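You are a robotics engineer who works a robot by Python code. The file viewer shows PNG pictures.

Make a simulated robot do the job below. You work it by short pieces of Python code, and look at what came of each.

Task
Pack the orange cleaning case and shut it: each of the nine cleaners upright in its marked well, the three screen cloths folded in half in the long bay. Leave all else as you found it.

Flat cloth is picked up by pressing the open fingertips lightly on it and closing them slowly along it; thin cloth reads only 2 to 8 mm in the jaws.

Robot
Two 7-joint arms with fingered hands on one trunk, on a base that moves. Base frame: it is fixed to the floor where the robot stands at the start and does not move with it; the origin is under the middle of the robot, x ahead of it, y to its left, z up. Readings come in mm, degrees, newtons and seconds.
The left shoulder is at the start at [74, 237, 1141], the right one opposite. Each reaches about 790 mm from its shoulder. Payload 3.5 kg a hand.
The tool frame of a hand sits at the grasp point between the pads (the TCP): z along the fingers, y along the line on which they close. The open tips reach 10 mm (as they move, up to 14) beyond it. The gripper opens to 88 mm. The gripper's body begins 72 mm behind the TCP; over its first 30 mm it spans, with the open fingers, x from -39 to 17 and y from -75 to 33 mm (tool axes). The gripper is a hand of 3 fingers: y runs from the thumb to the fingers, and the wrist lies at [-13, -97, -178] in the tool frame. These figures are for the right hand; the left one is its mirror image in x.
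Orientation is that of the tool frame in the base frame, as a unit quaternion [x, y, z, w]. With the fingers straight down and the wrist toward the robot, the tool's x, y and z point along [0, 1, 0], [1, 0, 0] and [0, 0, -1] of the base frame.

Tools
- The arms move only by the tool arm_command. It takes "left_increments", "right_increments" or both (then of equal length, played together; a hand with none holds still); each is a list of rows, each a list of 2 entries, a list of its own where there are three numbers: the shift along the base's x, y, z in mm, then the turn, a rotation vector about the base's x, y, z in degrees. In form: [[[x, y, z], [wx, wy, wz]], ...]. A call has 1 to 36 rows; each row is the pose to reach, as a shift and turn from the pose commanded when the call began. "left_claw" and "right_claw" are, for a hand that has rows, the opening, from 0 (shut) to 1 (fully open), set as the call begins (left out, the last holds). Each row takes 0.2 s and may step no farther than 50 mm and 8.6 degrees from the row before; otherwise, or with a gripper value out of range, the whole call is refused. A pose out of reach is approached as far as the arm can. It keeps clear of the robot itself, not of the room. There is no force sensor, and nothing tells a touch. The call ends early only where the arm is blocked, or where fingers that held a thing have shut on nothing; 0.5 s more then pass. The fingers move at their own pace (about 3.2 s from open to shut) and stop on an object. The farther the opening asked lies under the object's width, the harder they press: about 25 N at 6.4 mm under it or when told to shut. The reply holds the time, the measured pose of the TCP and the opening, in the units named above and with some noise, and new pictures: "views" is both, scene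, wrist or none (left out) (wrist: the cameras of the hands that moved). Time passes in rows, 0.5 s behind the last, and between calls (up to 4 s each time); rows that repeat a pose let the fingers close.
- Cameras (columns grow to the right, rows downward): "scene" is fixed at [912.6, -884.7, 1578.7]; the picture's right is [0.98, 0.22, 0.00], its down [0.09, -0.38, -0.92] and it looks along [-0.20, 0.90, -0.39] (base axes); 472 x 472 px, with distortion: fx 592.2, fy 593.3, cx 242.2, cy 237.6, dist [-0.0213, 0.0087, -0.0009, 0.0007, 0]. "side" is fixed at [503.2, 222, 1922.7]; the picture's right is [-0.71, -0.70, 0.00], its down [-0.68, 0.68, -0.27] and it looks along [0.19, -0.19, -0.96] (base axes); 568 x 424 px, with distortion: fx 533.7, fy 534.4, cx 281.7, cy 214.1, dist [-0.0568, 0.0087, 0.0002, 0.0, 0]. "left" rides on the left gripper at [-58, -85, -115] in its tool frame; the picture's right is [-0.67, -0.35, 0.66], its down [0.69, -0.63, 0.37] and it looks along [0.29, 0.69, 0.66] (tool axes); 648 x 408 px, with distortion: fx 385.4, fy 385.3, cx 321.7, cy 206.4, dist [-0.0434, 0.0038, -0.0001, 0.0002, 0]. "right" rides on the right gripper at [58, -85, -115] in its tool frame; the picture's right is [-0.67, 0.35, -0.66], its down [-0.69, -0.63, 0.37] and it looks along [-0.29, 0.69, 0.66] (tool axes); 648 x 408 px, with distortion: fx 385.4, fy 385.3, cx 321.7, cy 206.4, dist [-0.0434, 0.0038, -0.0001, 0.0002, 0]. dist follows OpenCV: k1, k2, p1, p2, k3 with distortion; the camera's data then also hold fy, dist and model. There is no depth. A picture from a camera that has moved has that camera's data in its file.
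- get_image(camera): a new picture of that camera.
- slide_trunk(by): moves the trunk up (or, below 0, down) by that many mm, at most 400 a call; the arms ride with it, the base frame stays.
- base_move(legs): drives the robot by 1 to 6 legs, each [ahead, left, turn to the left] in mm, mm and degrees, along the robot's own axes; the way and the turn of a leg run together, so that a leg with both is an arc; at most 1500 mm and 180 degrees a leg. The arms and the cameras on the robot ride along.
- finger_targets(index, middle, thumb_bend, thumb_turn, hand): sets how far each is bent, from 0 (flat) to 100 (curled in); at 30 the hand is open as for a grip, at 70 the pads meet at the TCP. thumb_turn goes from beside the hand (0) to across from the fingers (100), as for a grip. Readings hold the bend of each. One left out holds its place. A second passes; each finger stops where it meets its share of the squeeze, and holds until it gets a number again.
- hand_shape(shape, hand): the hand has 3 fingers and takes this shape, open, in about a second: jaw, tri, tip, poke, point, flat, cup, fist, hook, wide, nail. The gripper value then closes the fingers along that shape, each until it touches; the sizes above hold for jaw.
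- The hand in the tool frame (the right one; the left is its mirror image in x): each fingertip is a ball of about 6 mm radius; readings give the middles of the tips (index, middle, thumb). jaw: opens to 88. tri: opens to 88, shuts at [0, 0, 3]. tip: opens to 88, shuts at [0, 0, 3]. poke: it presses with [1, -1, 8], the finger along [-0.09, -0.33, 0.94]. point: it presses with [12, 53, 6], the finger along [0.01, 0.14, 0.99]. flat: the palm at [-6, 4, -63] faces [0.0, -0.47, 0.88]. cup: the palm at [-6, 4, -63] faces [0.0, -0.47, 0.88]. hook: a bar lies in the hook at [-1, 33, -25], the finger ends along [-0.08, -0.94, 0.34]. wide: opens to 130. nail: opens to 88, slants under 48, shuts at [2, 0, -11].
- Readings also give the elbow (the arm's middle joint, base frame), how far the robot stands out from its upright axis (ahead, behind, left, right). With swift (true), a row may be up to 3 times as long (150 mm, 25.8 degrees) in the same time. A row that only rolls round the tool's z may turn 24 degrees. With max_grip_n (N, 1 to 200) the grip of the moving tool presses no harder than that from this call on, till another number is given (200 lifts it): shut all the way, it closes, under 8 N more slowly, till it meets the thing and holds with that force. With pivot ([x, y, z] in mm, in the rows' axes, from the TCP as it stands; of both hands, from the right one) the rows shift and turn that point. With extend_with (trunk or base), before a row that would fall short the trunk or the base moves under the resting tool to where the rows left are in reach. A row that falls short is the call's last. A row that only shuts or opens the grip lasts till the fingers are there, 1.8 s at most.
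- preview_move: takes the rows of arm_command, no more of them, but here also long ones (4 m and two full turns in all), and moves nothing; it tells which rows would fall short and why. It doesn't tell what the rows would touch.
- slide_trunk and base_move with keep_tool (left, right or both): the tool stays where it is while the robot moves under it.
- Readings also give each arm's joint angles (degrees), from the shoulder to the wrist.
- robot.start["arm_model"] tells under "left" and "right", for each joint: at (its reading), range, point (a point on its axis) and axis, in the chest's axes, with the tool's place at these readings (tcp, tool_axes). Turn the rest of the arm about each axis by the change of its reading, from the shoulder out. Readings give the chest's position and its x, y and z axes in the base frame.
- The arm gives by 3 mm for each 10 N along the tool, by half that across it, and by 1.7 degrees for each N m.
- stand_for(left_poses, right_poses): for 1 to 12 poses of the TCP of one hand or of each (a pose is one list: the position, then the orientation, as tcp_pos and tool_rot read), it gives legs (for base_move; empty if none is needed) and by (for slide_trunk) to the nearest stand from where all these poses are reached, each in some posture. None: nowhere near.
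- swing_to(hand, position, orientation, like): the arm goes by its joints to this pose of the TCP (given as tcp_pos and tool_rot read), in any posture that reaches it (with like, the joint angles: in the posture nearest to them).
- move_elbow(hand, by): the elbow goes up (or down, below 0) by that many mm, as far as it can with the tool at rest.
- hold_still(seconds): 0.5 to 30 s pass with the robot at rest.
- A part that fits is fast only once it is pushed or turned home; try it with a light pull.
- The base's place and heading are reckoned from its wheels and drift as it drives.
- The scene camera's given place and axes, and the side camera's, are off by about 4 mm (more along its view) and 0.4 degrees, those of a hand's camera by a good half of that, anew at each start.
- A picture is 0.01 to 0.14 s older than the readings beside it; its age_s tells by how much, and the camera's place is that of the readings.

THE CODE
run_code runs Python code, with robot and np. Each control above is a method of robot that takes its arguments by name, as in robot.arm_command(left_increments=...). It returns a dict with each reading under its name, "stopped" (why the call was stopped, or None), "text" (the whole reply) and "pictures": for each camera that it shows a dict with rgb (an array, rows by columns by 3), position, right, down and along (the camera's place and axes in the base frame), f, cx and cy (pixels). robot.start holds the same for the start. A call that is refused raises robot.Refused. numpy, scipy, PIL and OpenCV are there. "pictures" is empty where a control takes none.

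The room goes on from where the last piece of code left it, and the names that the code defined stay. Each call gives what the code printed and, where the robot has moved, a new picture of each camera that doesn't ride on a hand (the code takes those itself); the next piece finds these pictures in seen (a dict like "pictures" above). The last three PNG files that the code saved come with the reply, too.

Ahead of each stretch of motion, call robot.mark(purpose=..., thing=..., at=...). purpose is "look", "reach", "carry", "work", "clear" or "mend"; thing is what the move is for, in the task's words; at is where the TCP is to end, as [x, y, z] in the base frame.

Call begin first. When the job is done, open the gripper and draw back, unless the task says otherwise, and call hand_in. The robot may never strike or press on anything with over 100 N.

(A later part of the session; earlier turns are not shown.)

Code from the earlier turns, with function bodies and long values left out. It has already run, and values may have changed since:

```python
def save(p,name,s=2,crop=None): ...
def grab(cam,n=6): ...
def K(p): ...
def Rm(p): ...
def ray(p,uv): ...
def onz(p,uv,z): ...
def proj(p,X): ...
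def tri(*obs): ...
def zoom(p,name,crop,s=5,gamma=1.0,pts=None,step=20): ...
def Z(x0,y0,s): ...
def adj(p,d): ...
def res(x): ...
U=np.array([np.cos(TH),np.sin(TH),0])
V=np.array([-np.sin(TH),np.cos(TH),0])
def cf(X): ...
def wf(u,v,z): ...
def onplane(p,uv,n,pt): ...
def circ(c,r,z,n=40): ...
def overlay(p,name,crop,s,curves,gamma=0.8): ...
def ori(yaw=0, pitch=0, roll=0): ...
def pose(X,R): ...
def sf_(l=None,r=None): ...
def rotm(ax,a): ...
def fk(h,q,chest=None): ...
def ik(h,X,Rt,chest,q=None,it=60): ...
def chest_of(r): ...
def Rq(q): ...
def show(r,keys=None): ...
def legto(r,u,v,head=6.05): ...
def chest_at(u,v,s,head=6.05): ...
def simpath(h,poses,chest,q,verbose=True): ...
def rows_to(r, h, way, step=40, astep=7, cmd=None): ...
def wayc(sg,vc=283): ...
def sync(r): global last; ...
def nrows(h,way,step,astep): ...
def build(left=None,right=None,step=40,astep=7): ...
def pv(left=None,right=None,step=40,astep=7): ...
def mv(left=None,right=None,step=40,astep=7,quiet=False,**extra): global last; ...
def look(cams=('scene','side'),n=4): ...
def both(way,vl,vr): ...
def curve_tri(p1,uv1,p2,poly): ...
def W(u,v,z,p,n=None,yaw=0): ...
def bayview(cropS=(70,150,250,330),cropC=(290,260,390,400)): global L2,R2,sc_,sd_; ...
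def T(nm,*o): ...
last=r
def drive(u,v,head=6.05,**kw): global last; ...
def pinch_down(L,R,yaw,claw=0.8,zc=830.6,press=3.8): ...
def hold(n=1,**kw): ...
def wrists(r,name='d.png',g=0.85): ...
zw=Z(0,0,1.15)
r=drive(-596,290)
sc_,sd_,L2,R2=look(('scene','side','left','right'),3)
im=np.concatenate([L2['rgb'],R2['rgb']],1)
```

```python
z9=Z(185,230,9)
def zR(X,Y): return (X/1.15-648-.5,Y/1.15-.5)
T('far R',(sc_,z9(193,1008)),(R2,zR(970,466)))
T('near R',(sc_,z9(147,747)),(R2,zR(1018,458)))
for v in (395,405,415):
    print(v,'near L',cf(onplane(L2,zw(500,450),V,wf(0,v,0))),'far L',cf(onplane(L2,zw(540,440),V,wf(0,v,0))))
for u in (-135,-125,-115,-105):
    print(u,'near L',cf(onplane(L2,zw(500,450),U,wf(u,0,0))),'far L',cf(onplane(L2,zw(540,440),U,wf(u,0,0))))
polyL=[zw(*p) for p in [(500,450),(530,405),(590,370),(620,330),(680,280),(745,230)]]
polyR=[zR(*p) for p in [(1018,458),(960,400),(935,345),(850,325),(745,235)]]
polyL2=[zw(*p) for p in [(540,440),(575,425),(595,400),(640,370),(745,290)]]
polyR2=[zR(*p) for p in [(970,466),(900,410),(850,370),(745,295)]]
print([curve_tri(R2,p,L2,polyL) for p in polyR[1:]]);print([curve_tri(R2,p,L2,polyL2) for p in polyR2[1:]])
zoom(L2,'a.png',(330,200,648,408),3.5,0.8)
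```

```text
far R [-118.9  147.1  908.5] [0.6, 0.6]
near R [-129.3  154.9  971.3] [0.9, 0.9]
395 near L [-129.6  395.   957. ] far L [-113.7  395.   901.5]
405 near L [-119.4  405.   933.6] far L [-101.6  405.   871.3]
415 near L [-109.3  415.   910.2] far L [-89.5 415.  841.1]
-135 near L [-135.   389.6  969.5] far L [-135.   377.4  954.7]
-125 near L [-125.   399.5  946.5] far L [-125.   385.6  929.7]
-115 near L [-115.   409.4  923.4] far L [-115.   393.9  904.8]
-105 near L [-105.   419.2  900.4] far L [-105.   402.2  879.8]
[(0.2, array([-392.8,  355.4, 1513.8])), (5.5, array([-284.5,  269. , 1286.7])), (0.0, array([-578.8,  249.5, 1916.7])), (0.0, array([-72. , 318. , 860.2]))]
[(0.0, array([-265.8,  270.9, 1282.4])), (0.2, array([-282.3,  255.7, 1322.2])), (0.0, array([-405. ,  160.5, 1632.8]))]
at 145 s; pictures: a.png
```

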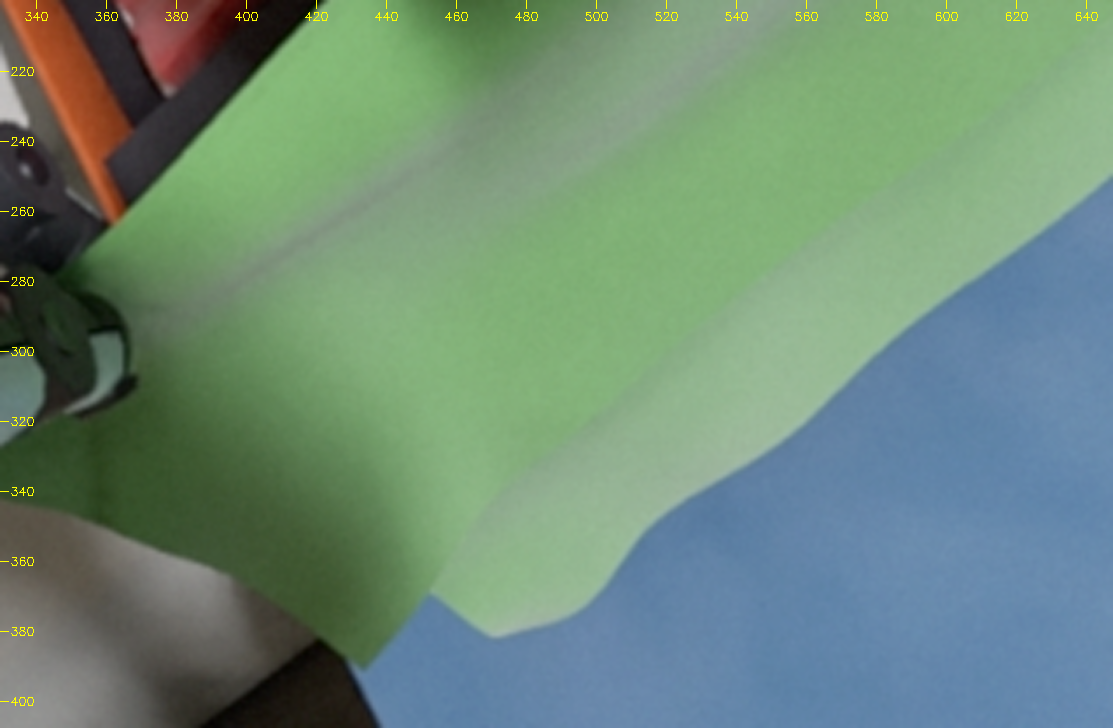

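```python
Lw=[W(60,390,1040,8),W(100,390,1010,6,2),W(102,390,983,6,3),W(126,390,963,6,2),W(130,390,950,6,1),W(116,390,943,6,2)]
Rw=[W(60,204,1040,8),W(102,204,1010,6,2),W(104,204,982,6,3),W(132,204,956,6,2),W(138,204,935,6,1),W(117,204,922,6,2)]
pv(Lw,Rw,step=30)
r=mv(Lw,Rw,step=30)
bayview((50,160,230,340),(270,240,390,390))
```

```text
every row is in reach
left t 149.8 at [115.4 388.3 943. ] err [-0.4 -1.8  0. ] rot [ 0.1  0.1 -0. ] w 0.0 tips [[-5.7, -0.4, 3.0], [10.6, 1.9, 3.6], [-1.2, -7.5, 1.8]] q [  84.   32.  -36.   76.   66. -103.   76.]
right t 149.8 at [117.5 201.9 922.5] err [ 0.8 -2.   0.5] rot [ 0.2 -0.1  0.3] w 0.0 tips [[4.4, 1.2, 3.2], [-9.7, -0.9, 2.6], [1.1, -10.9, 2.0]] q [ 122.   42. -110.   75. -118.   54. -122.]
at 150 s; pictures: scene, side, b.png, a.png, c.png
```

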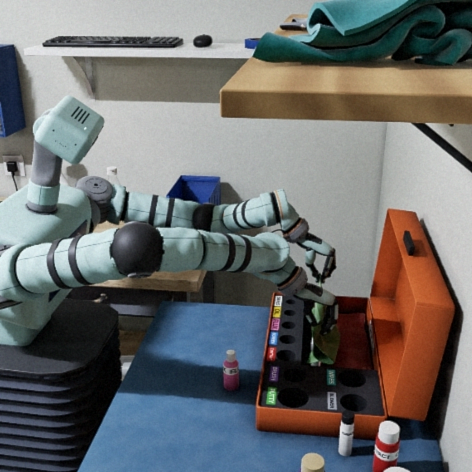

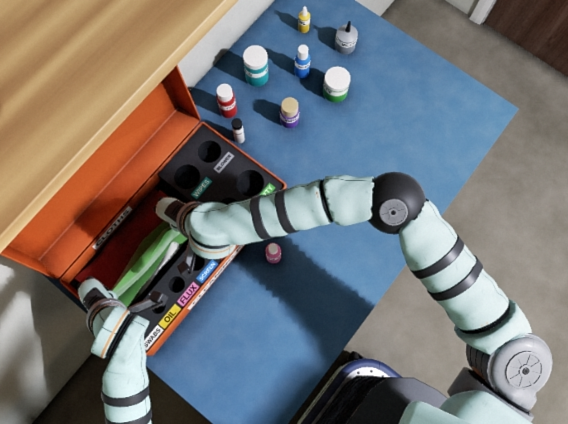

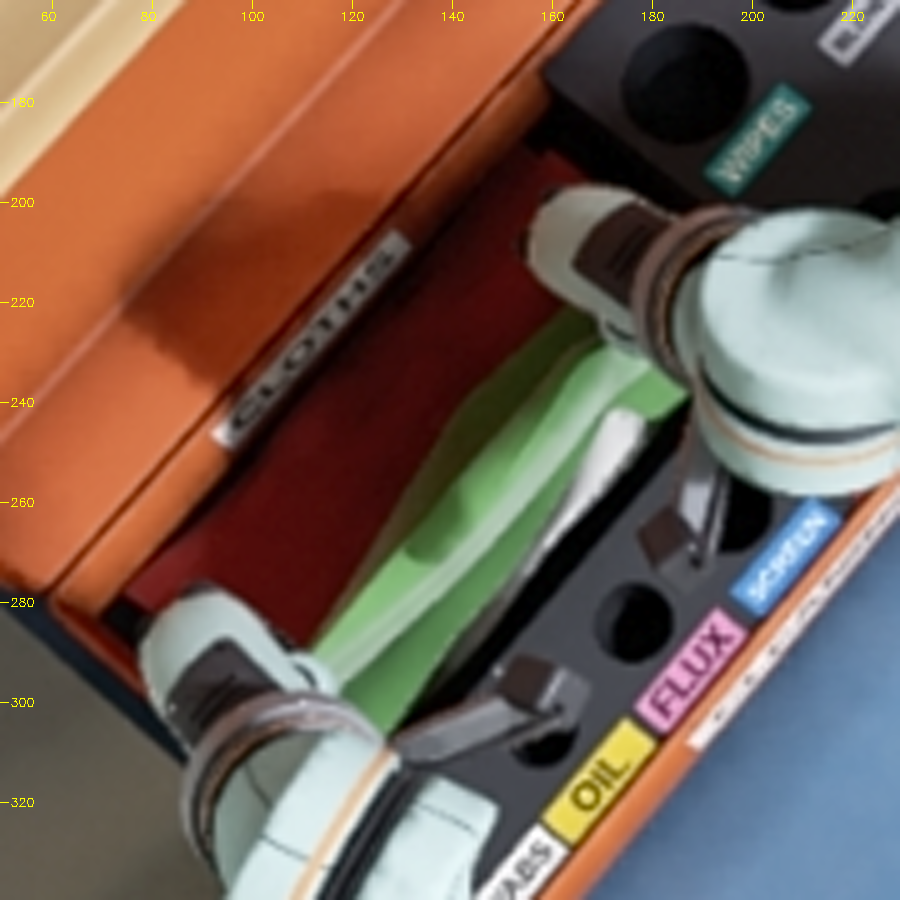

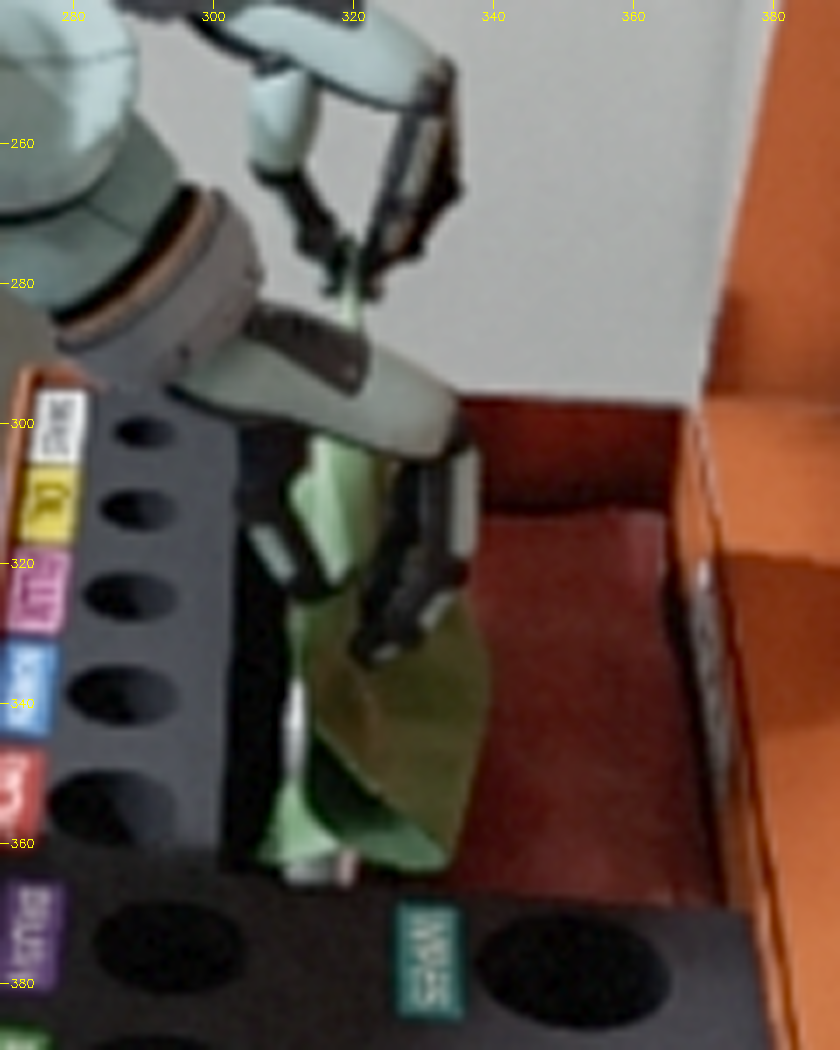

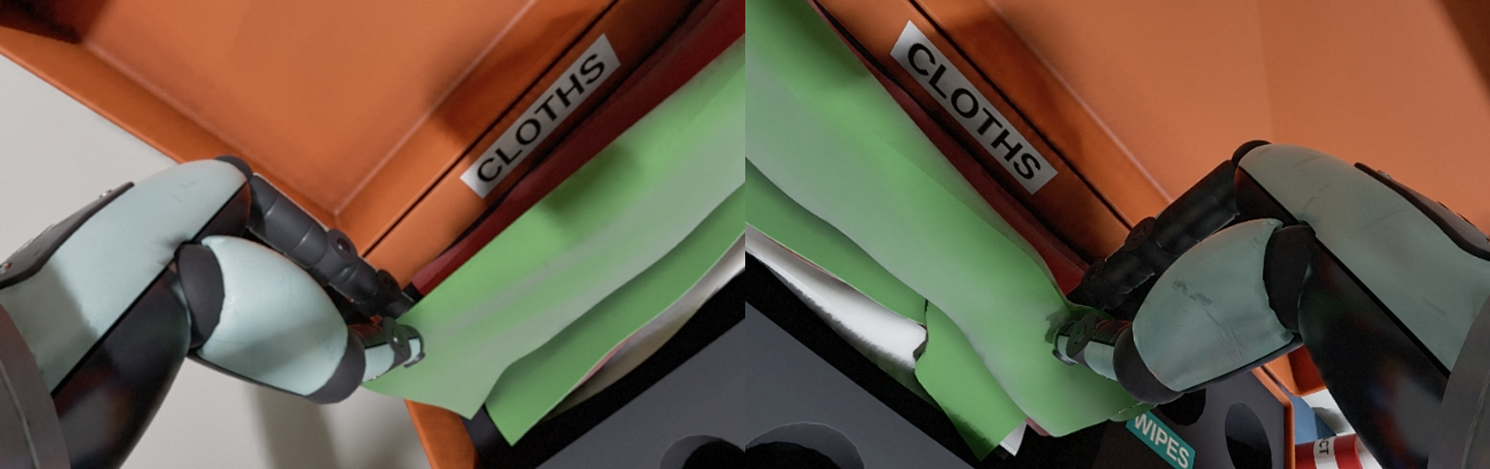

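```python
Lw=[W(112,390,938,6,1),W(135,390,918,7,2),W(165,390,890,9,2),W(193,390,870,10,3)]
Rw=[W(112,204,918,6,1),W(130,204,902,7,2),W(155,204,882,9,2),W(176,204,870,10,3)]
pv(Lw,Rw)
r=mv(Lw,Rw)
bayview((50,160,230,340),(280,260,400,390))
```

```text
every row is in reach
left t 152.6 at [192.5 388.3 869.3] err [-0.3 -1.8 -0.7] rot [ 0.4 -0.1 -0.1] w 0.0 tips [[-5.7, -0.4, 3.0], [10.6, 1.9, 3.6], [-0.7, -9.0, 1.5]] q [ 86.  24. -41.  48.  50. -72.  58.]
right t 152.6 at [176.5 201.8 870.2] err [ 0.7 -2.1  0.2] rot [ 0.3  0.3 -0.2] w 0.0 tips [[4.4, 1.2, 3.2], [-9.7, -0.9, 2.6], [1.1, -10.9, 2.0]] q [ 112.   32. -109.   55. -118.   46. -126.]
at 153 s; pictures: scene, side, b.png, a.png, c.png
```

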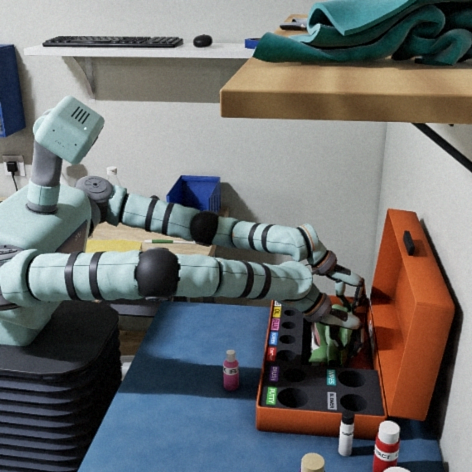

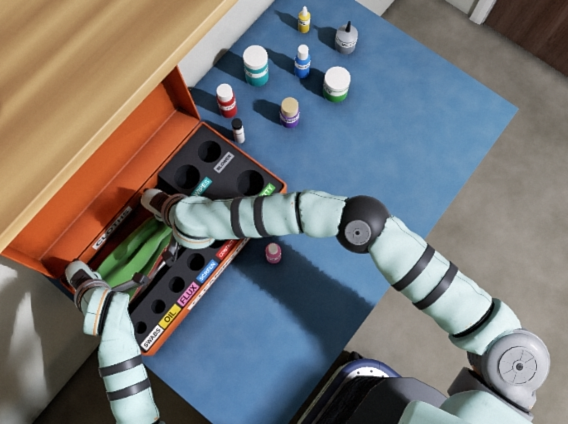

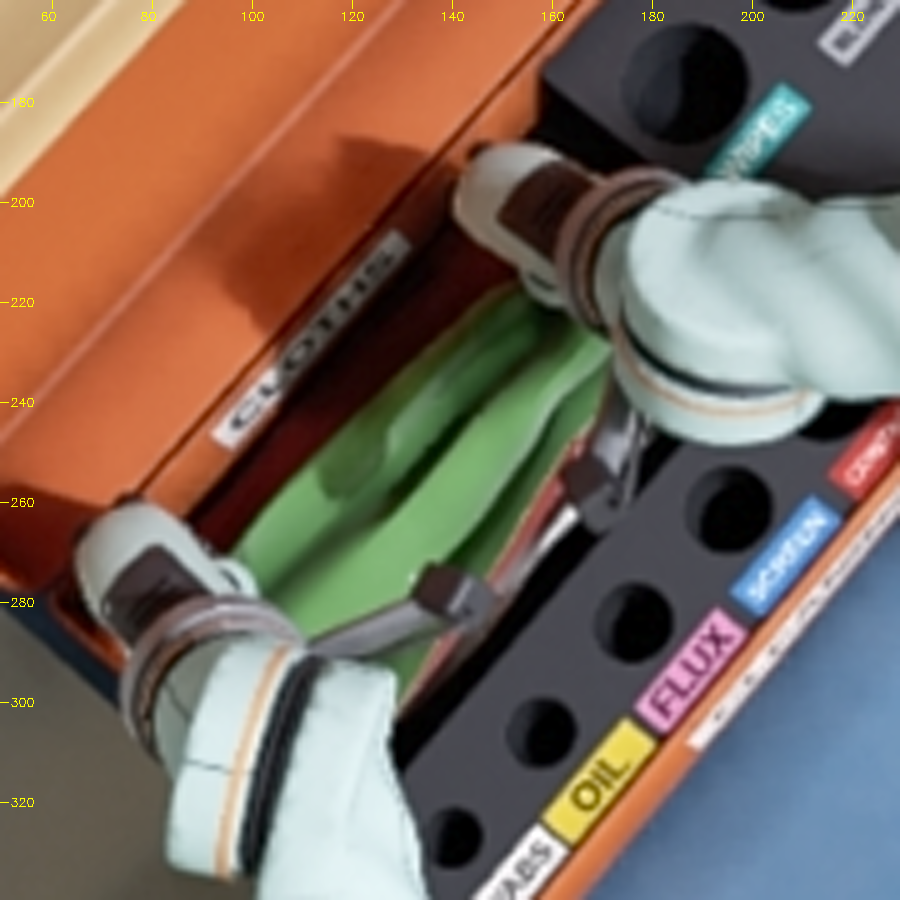

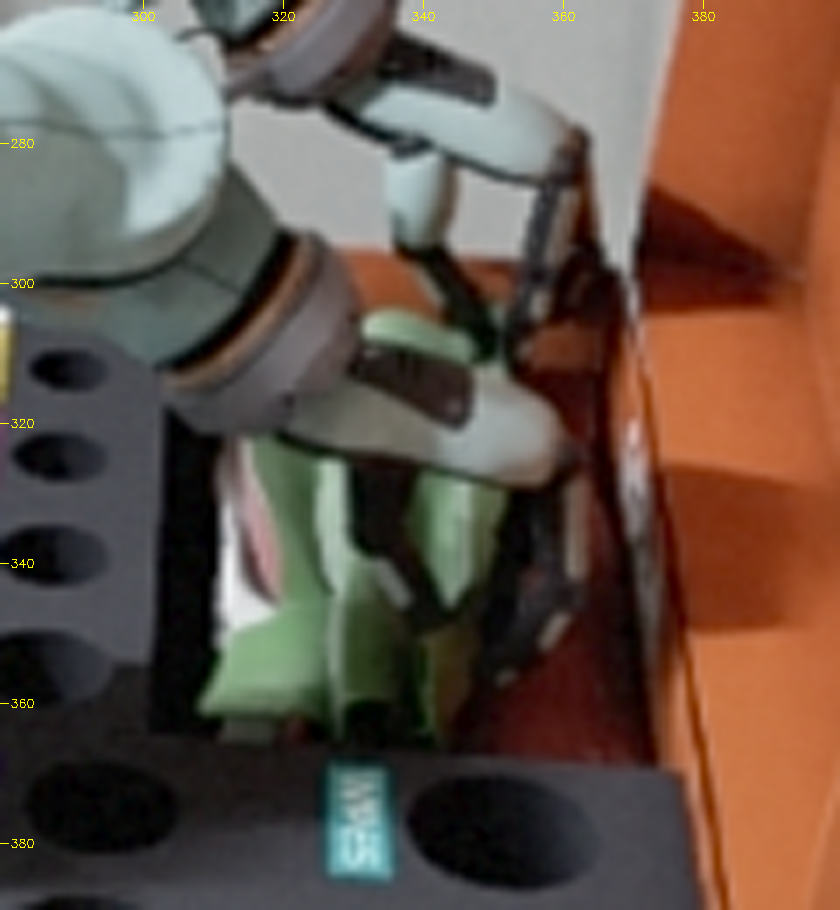

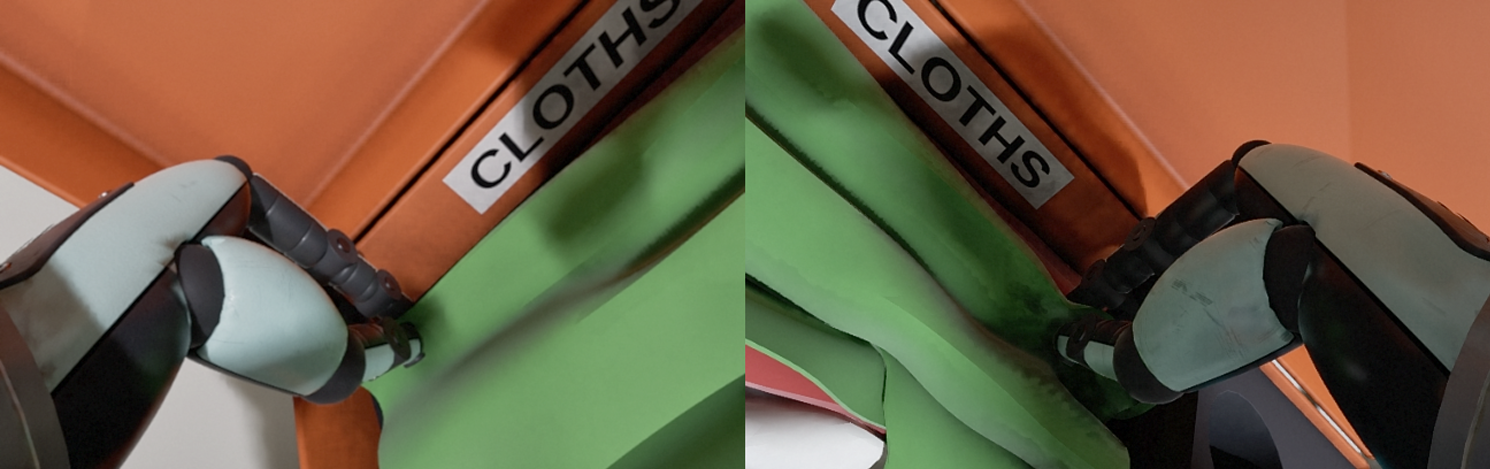

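```python
import inspect
bayview()
print(last['left_fingertips'],last['right_fingertips'],cf(last['left_tcp_pos']),cf(last['right_tcp_pos']))
```

```text
[[-5.7, -0.4, 3.0], [10.6, 1.9, 3.6], [-0.7, -9.0, 1.5]] [[4.4, 1.2, 3.2], [-9.7, -0.9, 2.6], [1.1, -10.9, 2.0]] [192.5 388.3 869.3] [176.5 201.8 870.2]
at 153 s; pictures: b.png, a.png, c.png
```

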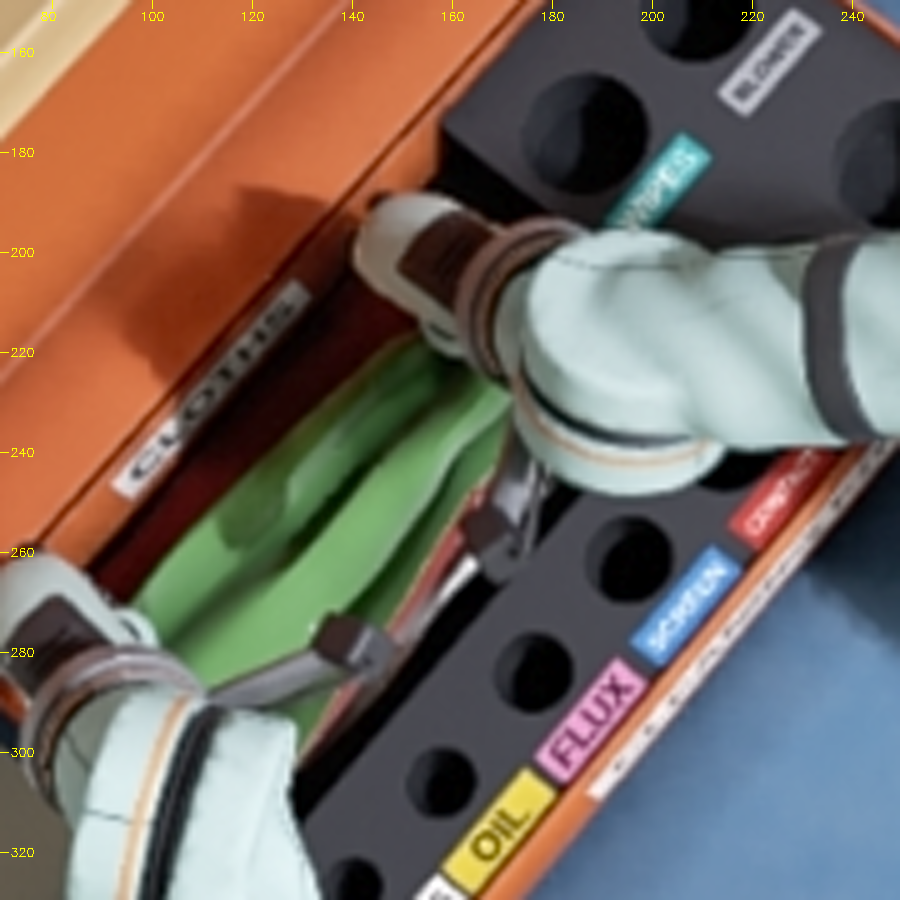

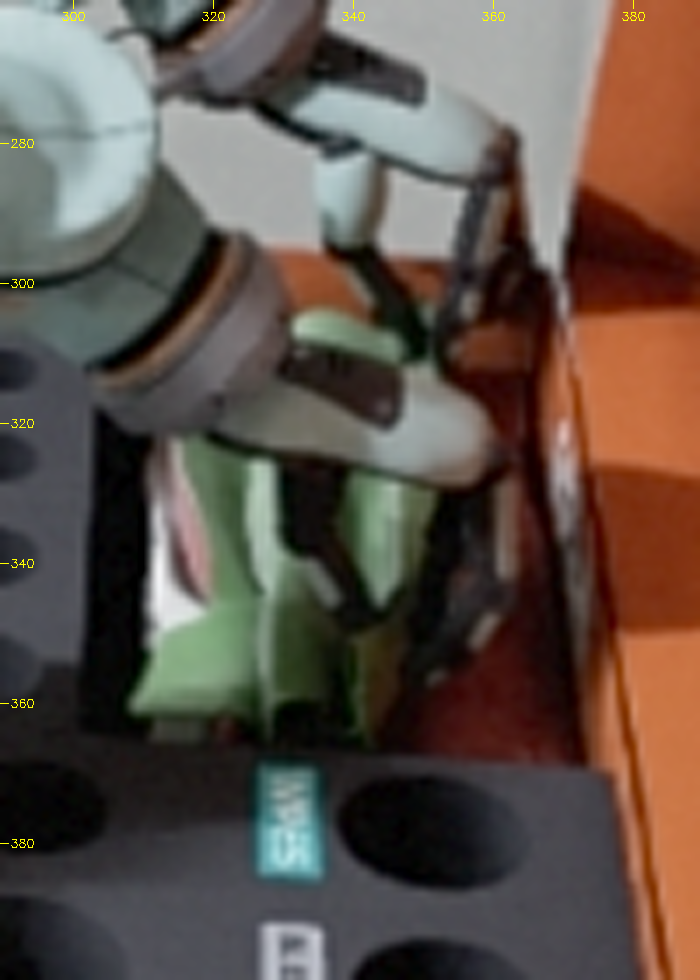

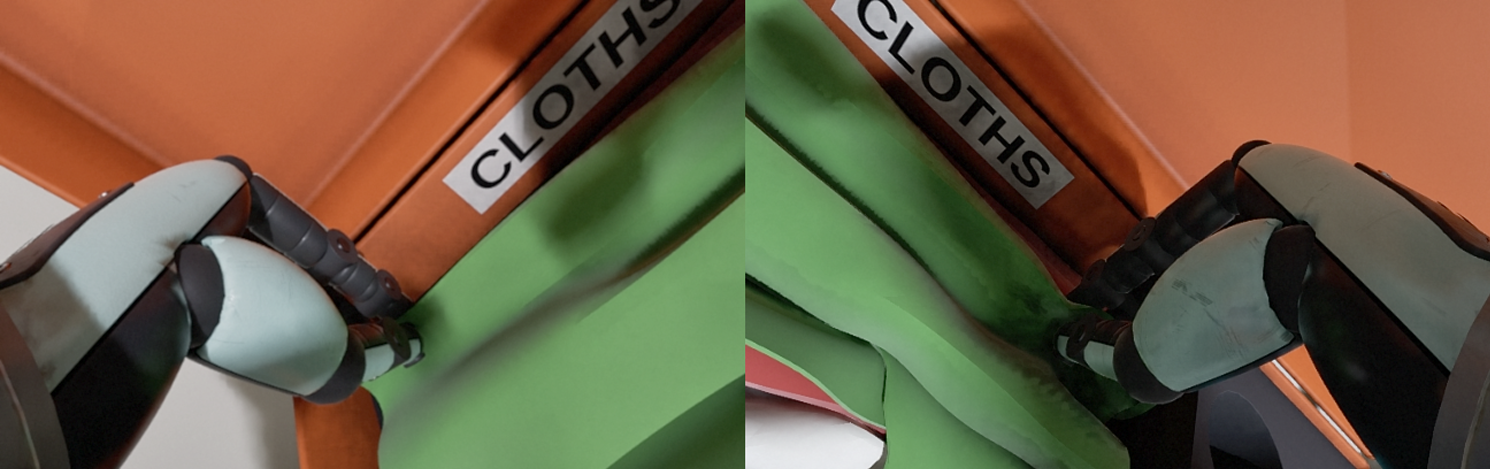

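```python
robot.mark(purpose='work',thing='green screen cloth: lay the fold toward the back of the bay',at=[float(x) for x in wf(198,204,870)])
Lw=[W(208,390,872,12,2)];Rw=[W(199,204,872,12,2)]
pv(Lw,Rw)
r=mv(Lw,Rw)
bayview()
```

```text
every row is in reach
left t 154.2 at [207.9 388.4 871.5] err [ 0.1 -1.7 -0.5] rot [ 0.2 -0.  -0.1] w 0.0 tips [[-5.7, -0.4, 3.0], [10.6, 1.9, 3.6], [-0.7, -9.0, 1.5]] q [ 88.  22. -42.  42.  48. -66.  55.]
right t 154.2 at [199.2 201.8 872.2] err [ 0.4 -2.1  0.2] rot [ 0.3  0.1 -0.2] w 0.0 tips [[4.4, 1.2, 3.2], [-9.7, -0.9, 2.6], [1.1, -10.9, 2.0]] q [ 110.   28. -107.   45. -115.   44. -131.]
at 154 s; pictures: scene, side, b.png, a.png, c.png
```

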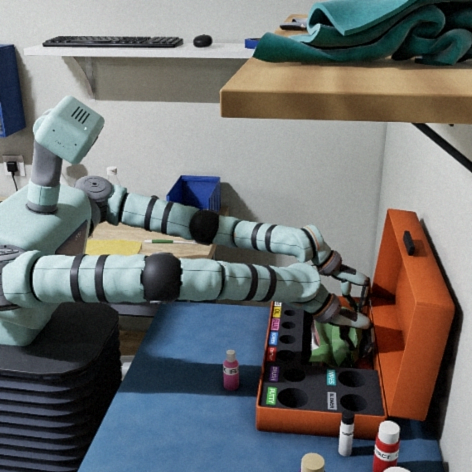

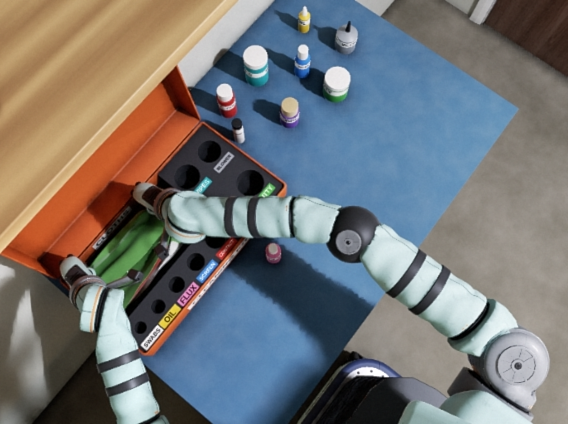

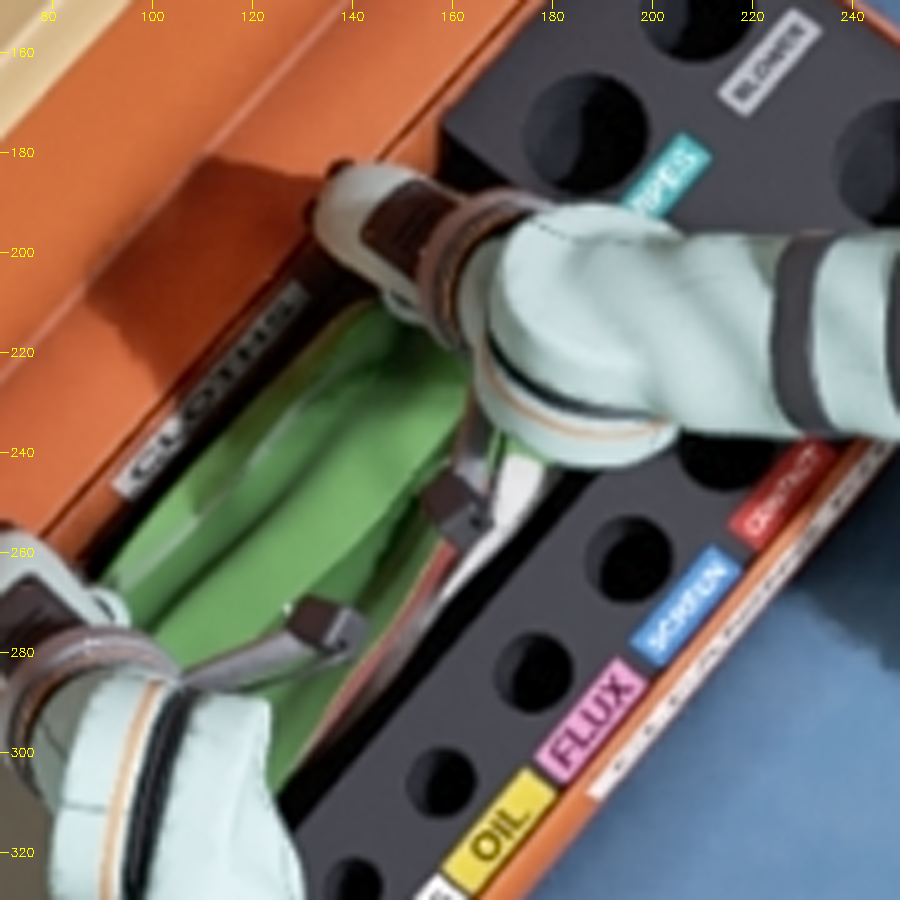

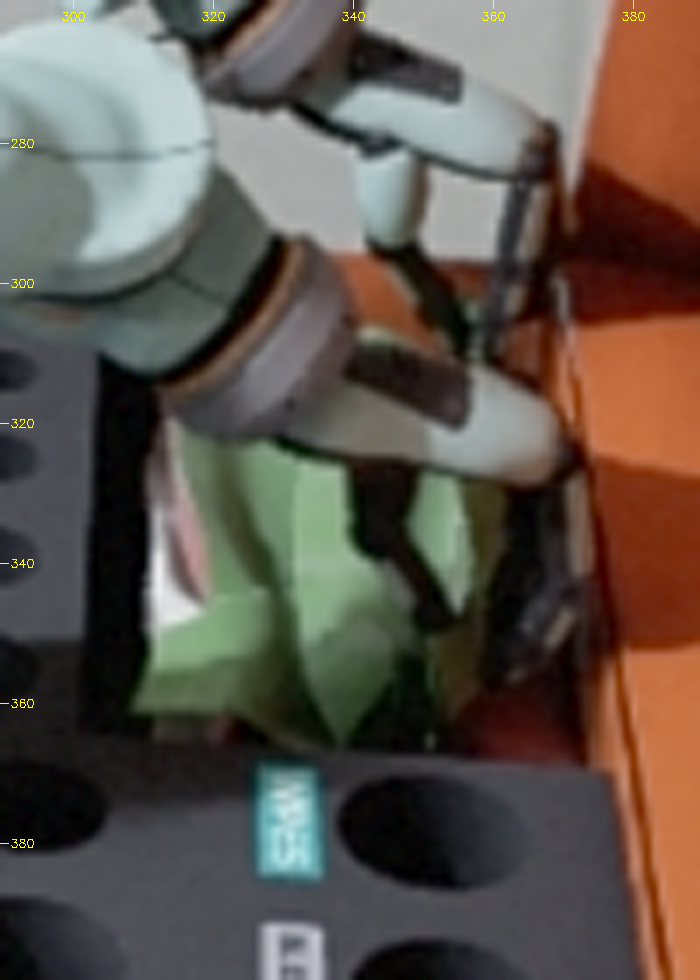

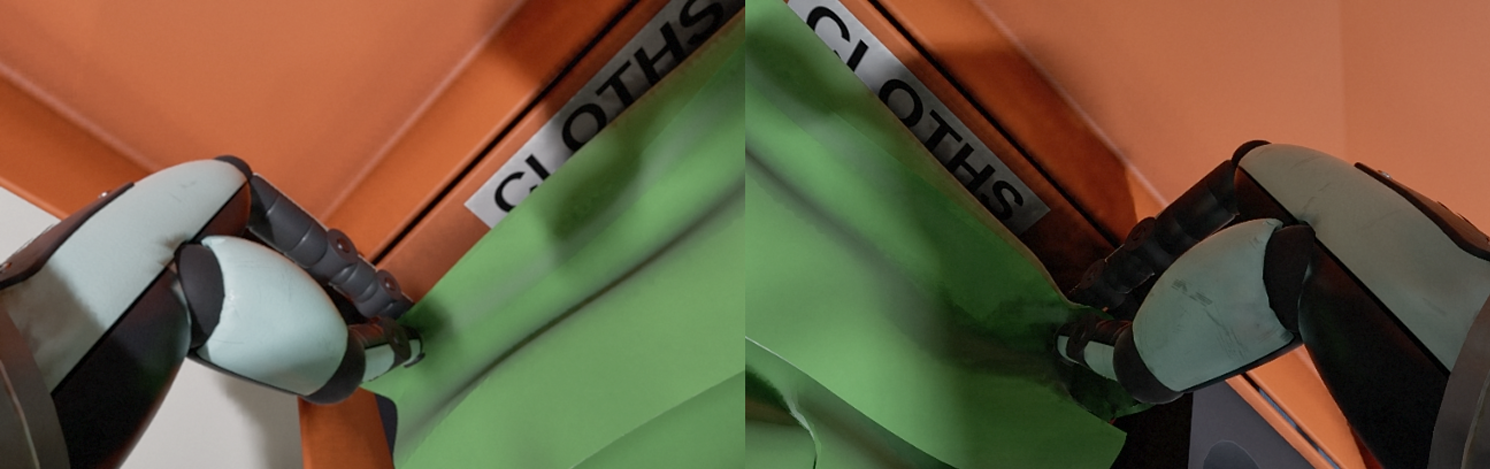

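```python
zoom(L2,'a.png',(324,100,648,408),3,0.8,step=40);zoom(R2,'b.png',(0,100,400,408),2.5,0.7,step=40)
for nm,p,pts in (('side top edge',sd_,[(133,273),(143,260),(152,251),(126,284)]),('side bottom edge',sd_,[(131,298),(141,283),(152,262),(172,237),(178,243)]),('scene top',sc_,[(323,325),(329,340),(332,353),(338,366)]),('scene bottom',sc_,[(315,324),(320,343),(309,361)])):
    for z in (850,860):
        print(nm,z,[cf(onz(p,uv,z))[:2].tolist() for uv in pts])
```

```text
side top edge 850 [[132.3, 334.0], [134.3, 301.4], [132.4, 275.9], [128.3, 359.4]]
side top edge 860 [[129.0, 333.5], [131.1, 301.2], [129.2, 275.9], [125.1, 358.7]]
side bottom edge 850 [[101.2, 373.9], [105.7, 338.8], [117.1, 292.9], [119.6, 228.2], [101.5, 229.9]]
side bottom edge 860 [[98.3, 373.0], [102.8, 338.3], [114.0, 292.8], [116.5, 228.6], [98.6, 230.4]]
scene top 850 [[123.4, 335.6], [136.3, 273.5], [142.0, 223.3], [153.5, 177.1]]
scene top 860 [[122.7, 319.2], [135.5, 258.0], [141.1, 208.4], [152.4, 162.9]]
scene bottom 850 [[104.8, 337.8], [116.4, 259.1], [93.3, 188.0]]
scene bottom 860 [[104.5, 321.4], [115.8, 243.8], [93.0, 173.6]]
at 154 s; pictures: a.png, b.png
```

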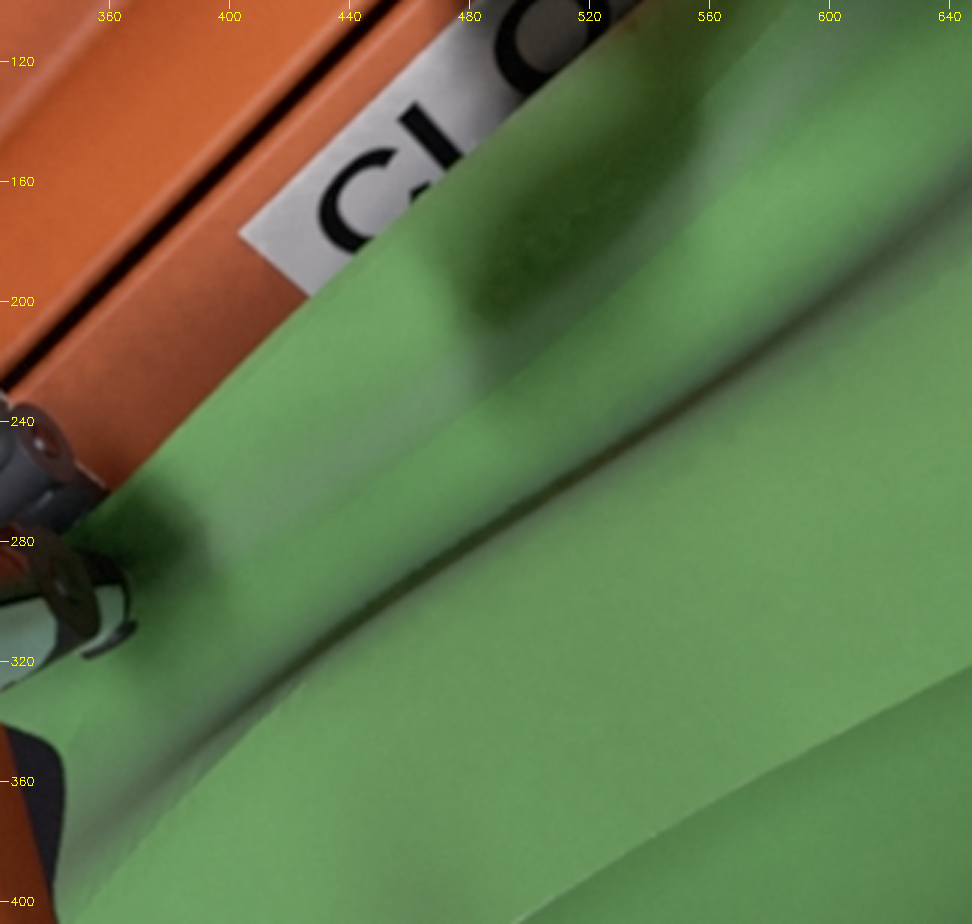

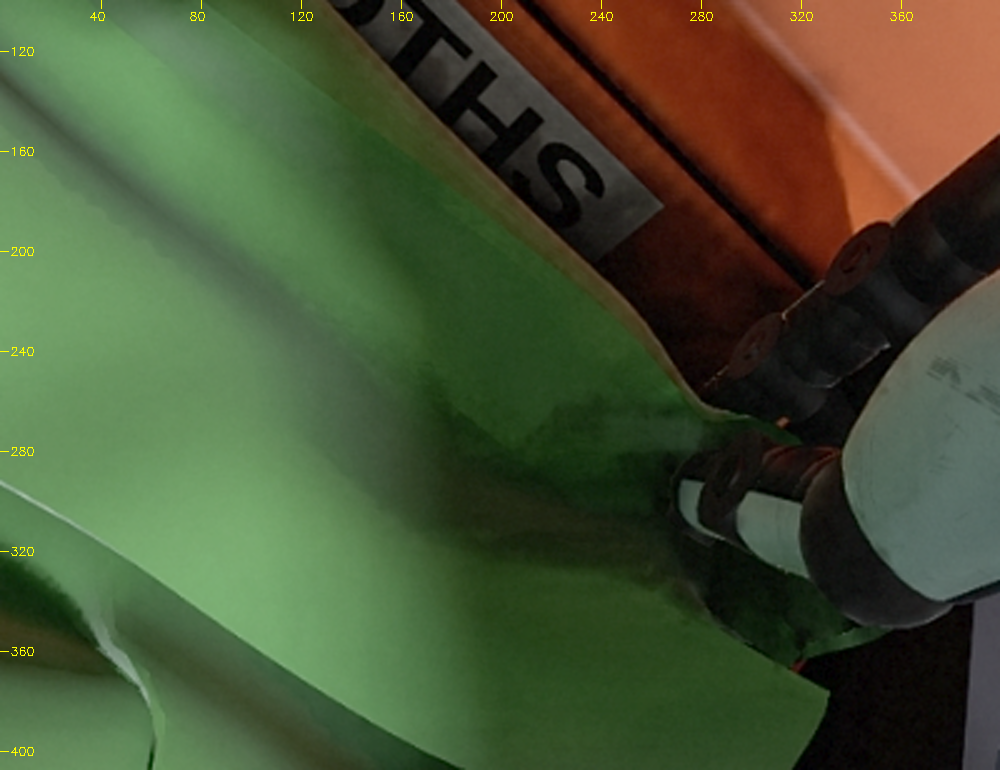

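```python
robot.mark(purpose='work',thing='green screen cloth: bring its edges together',at=[float(x) for x in wf(186,204,860)])
Lw=[W(203,390,861,9,2),W(197,390,860,7,1)];Rw=[W(195,204,861,9,2),W(186,204,860,7,1)]
pv(Lw,Rw)
r=mv(Lw,Rw)
bayview()
```

```text
every row is in reach
left t 155.6 at [197.3 387.6 859.8] err [ 0.6 -2.4 -0.2] rot [-0.1 -0.1 -0.2] w 0.0 tips [[-5.7, -0.4, 3.0], [10.6, 1.9, 3.6], [-0.7, -9.0, 1.5]] q [ 89.  21. -40.  39.  52. -70.  53.]
right t 155.6 at [186.1 201.9 860. ] err [ 0.3 -2.1  0. ] rot [0.2 0.1 0.1] w 0.0 tips [[4.4, 1.2, 3.2], [-9.7, -0.9, 2.6], [1.1, -10.9, 2.0]] q [ 109.   28. -106.   44. -110.   47. -138.]
at 156 s; pictures: scene, side, b.png, a.png, c.png
```

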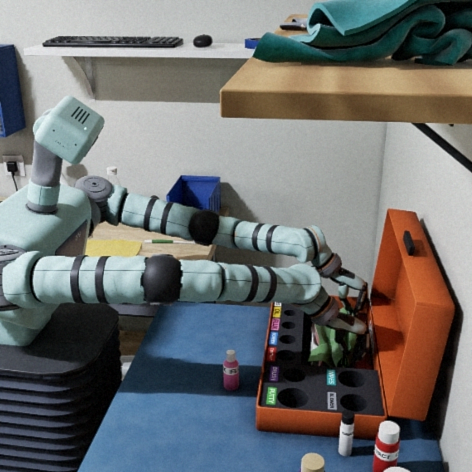

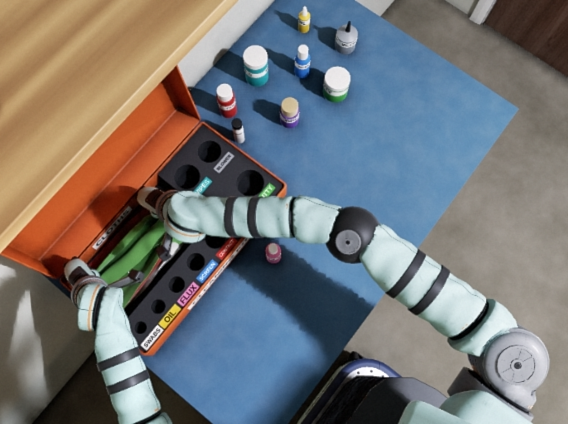

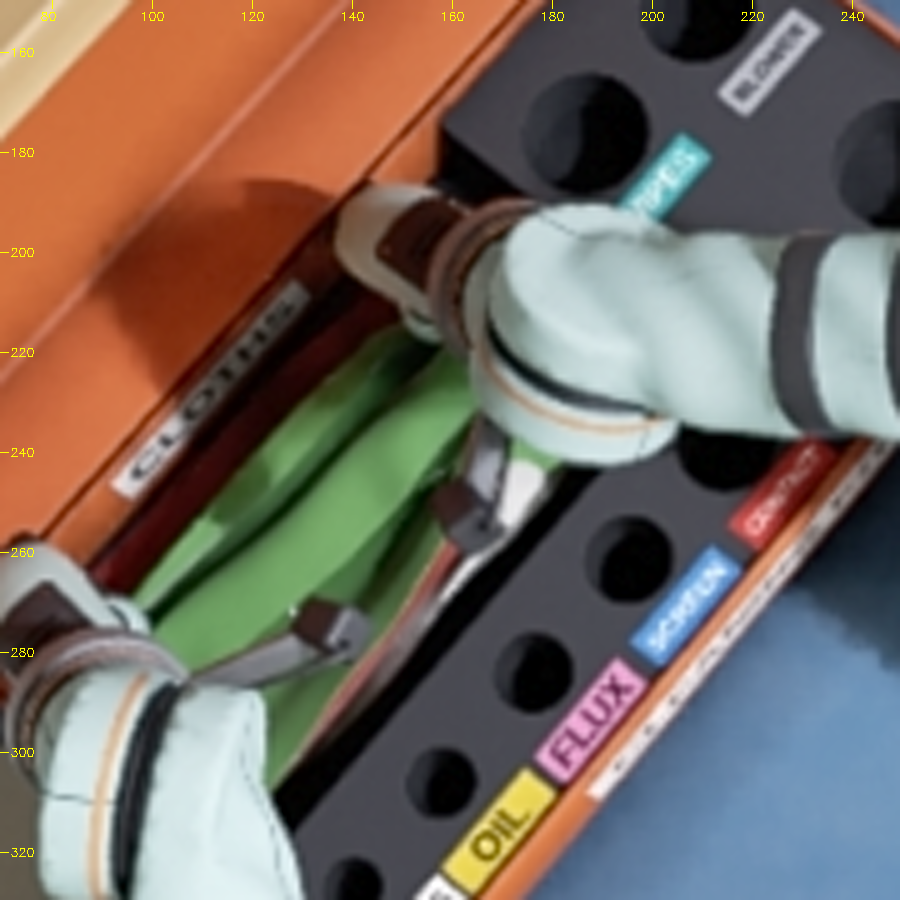

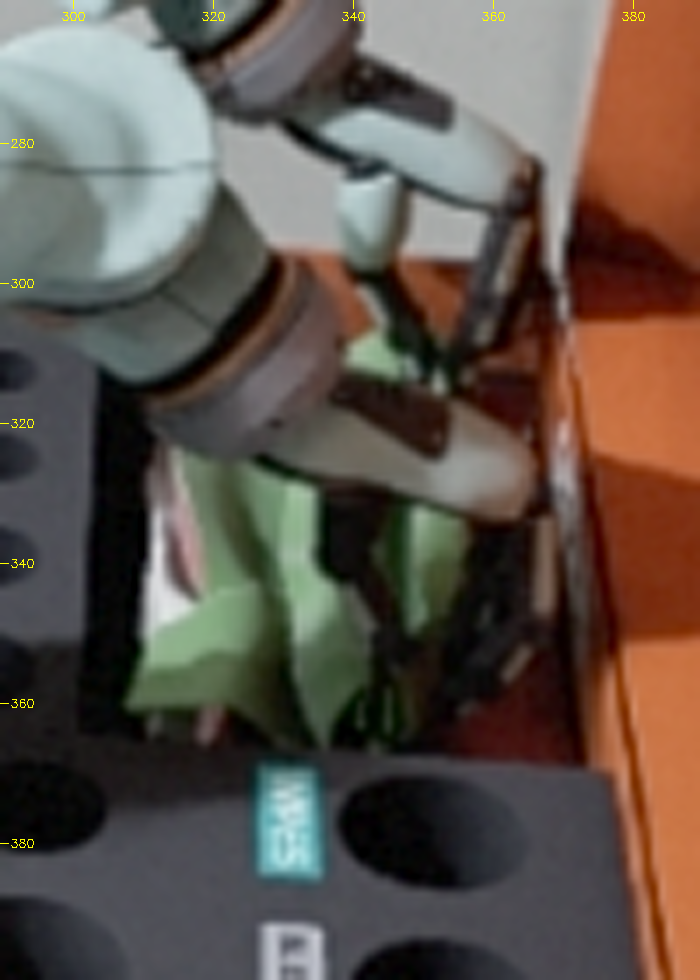

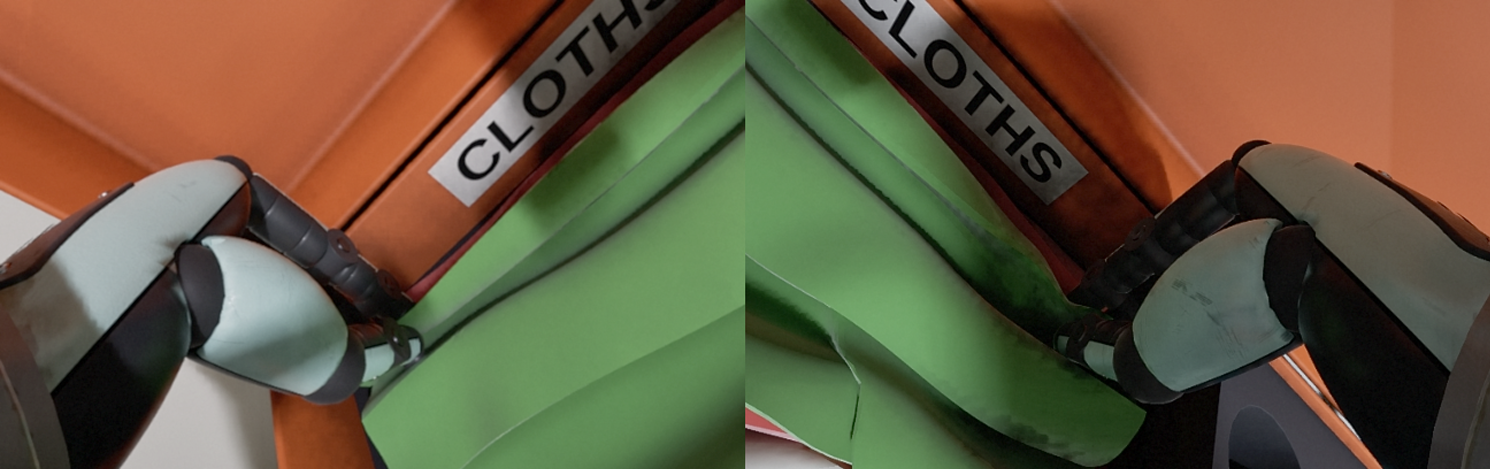

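```python
robot.mark(purpose='clear',thing='green screen cloth',at=[float(x) for x in wf(150,204,925)])
Lw=[W(201,390,861,11,2),W(201,390,862,11,3)];Rw=[W(189,204,861,8,2),W(189,204,862,8,3)]
r=mv(Lw,Rw,left_claw=0.28,right_claw=0.36)
Lw=[W(197,390,880,11,2),W(180,390,910,8,1),W(140,390,930,5,2)];Rw=[W(187,204,880,8,2),W(176,204,910,6,1),W(140,200,930,5,2)]
r=mv(Lw,Rw)
bayview()
```

```text
left t 157.1 at [200.2 387.3 861.8] err [-0.5 -2.8 -0.2] rot [ 0.  -0.5 -0.1] w 26.5 tips [[-5.4, 18.0, 4.8], [8.9, 20.6, 2.9], [0.1, -19.9, 2.3]] q [ 87.  22. -41.  44.  48. -67.  57.]
right t 157.1 at [188.7 201.4 861.9] err [-0.  -2.6 -0.1] rot [ 0.3 -0.   0.1] w 32.8 tips [[5.1, 22.2, 2.7], [-8.7, 22.7, 3.3], [-0.1, -22.2, 1.5]] q [ 109.   28. -106.   44. -110.   46. -137.]
left t 159.2 at [138.9 387.8 930.5] err [-0.8 -2.3  0.5] rot [ 0.1 -0.1 -0. ] w 23.8 tips [[-4.4, 18.2, 3.2], [8.9, 19.0, 3.4], [-1.0, -17.8, 1.1]] q [ 86.  29. -36.  67.  63. -97.  70.]
right t 159.2 at [140.  197.9 930.3] err [ 0.3 -2.   0.3] rot [-0.  0.  0.] w 32.8 tips [[5.1, 22.2, 2.7], [-8.7, 22.7, 3.3], [-0.1, -22.2, 1.5]] q [ 120.   39. -108.   66. -112.   55. -132.]
at 159 s; pictures: scene, side, b.png, a.png, c.png
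```

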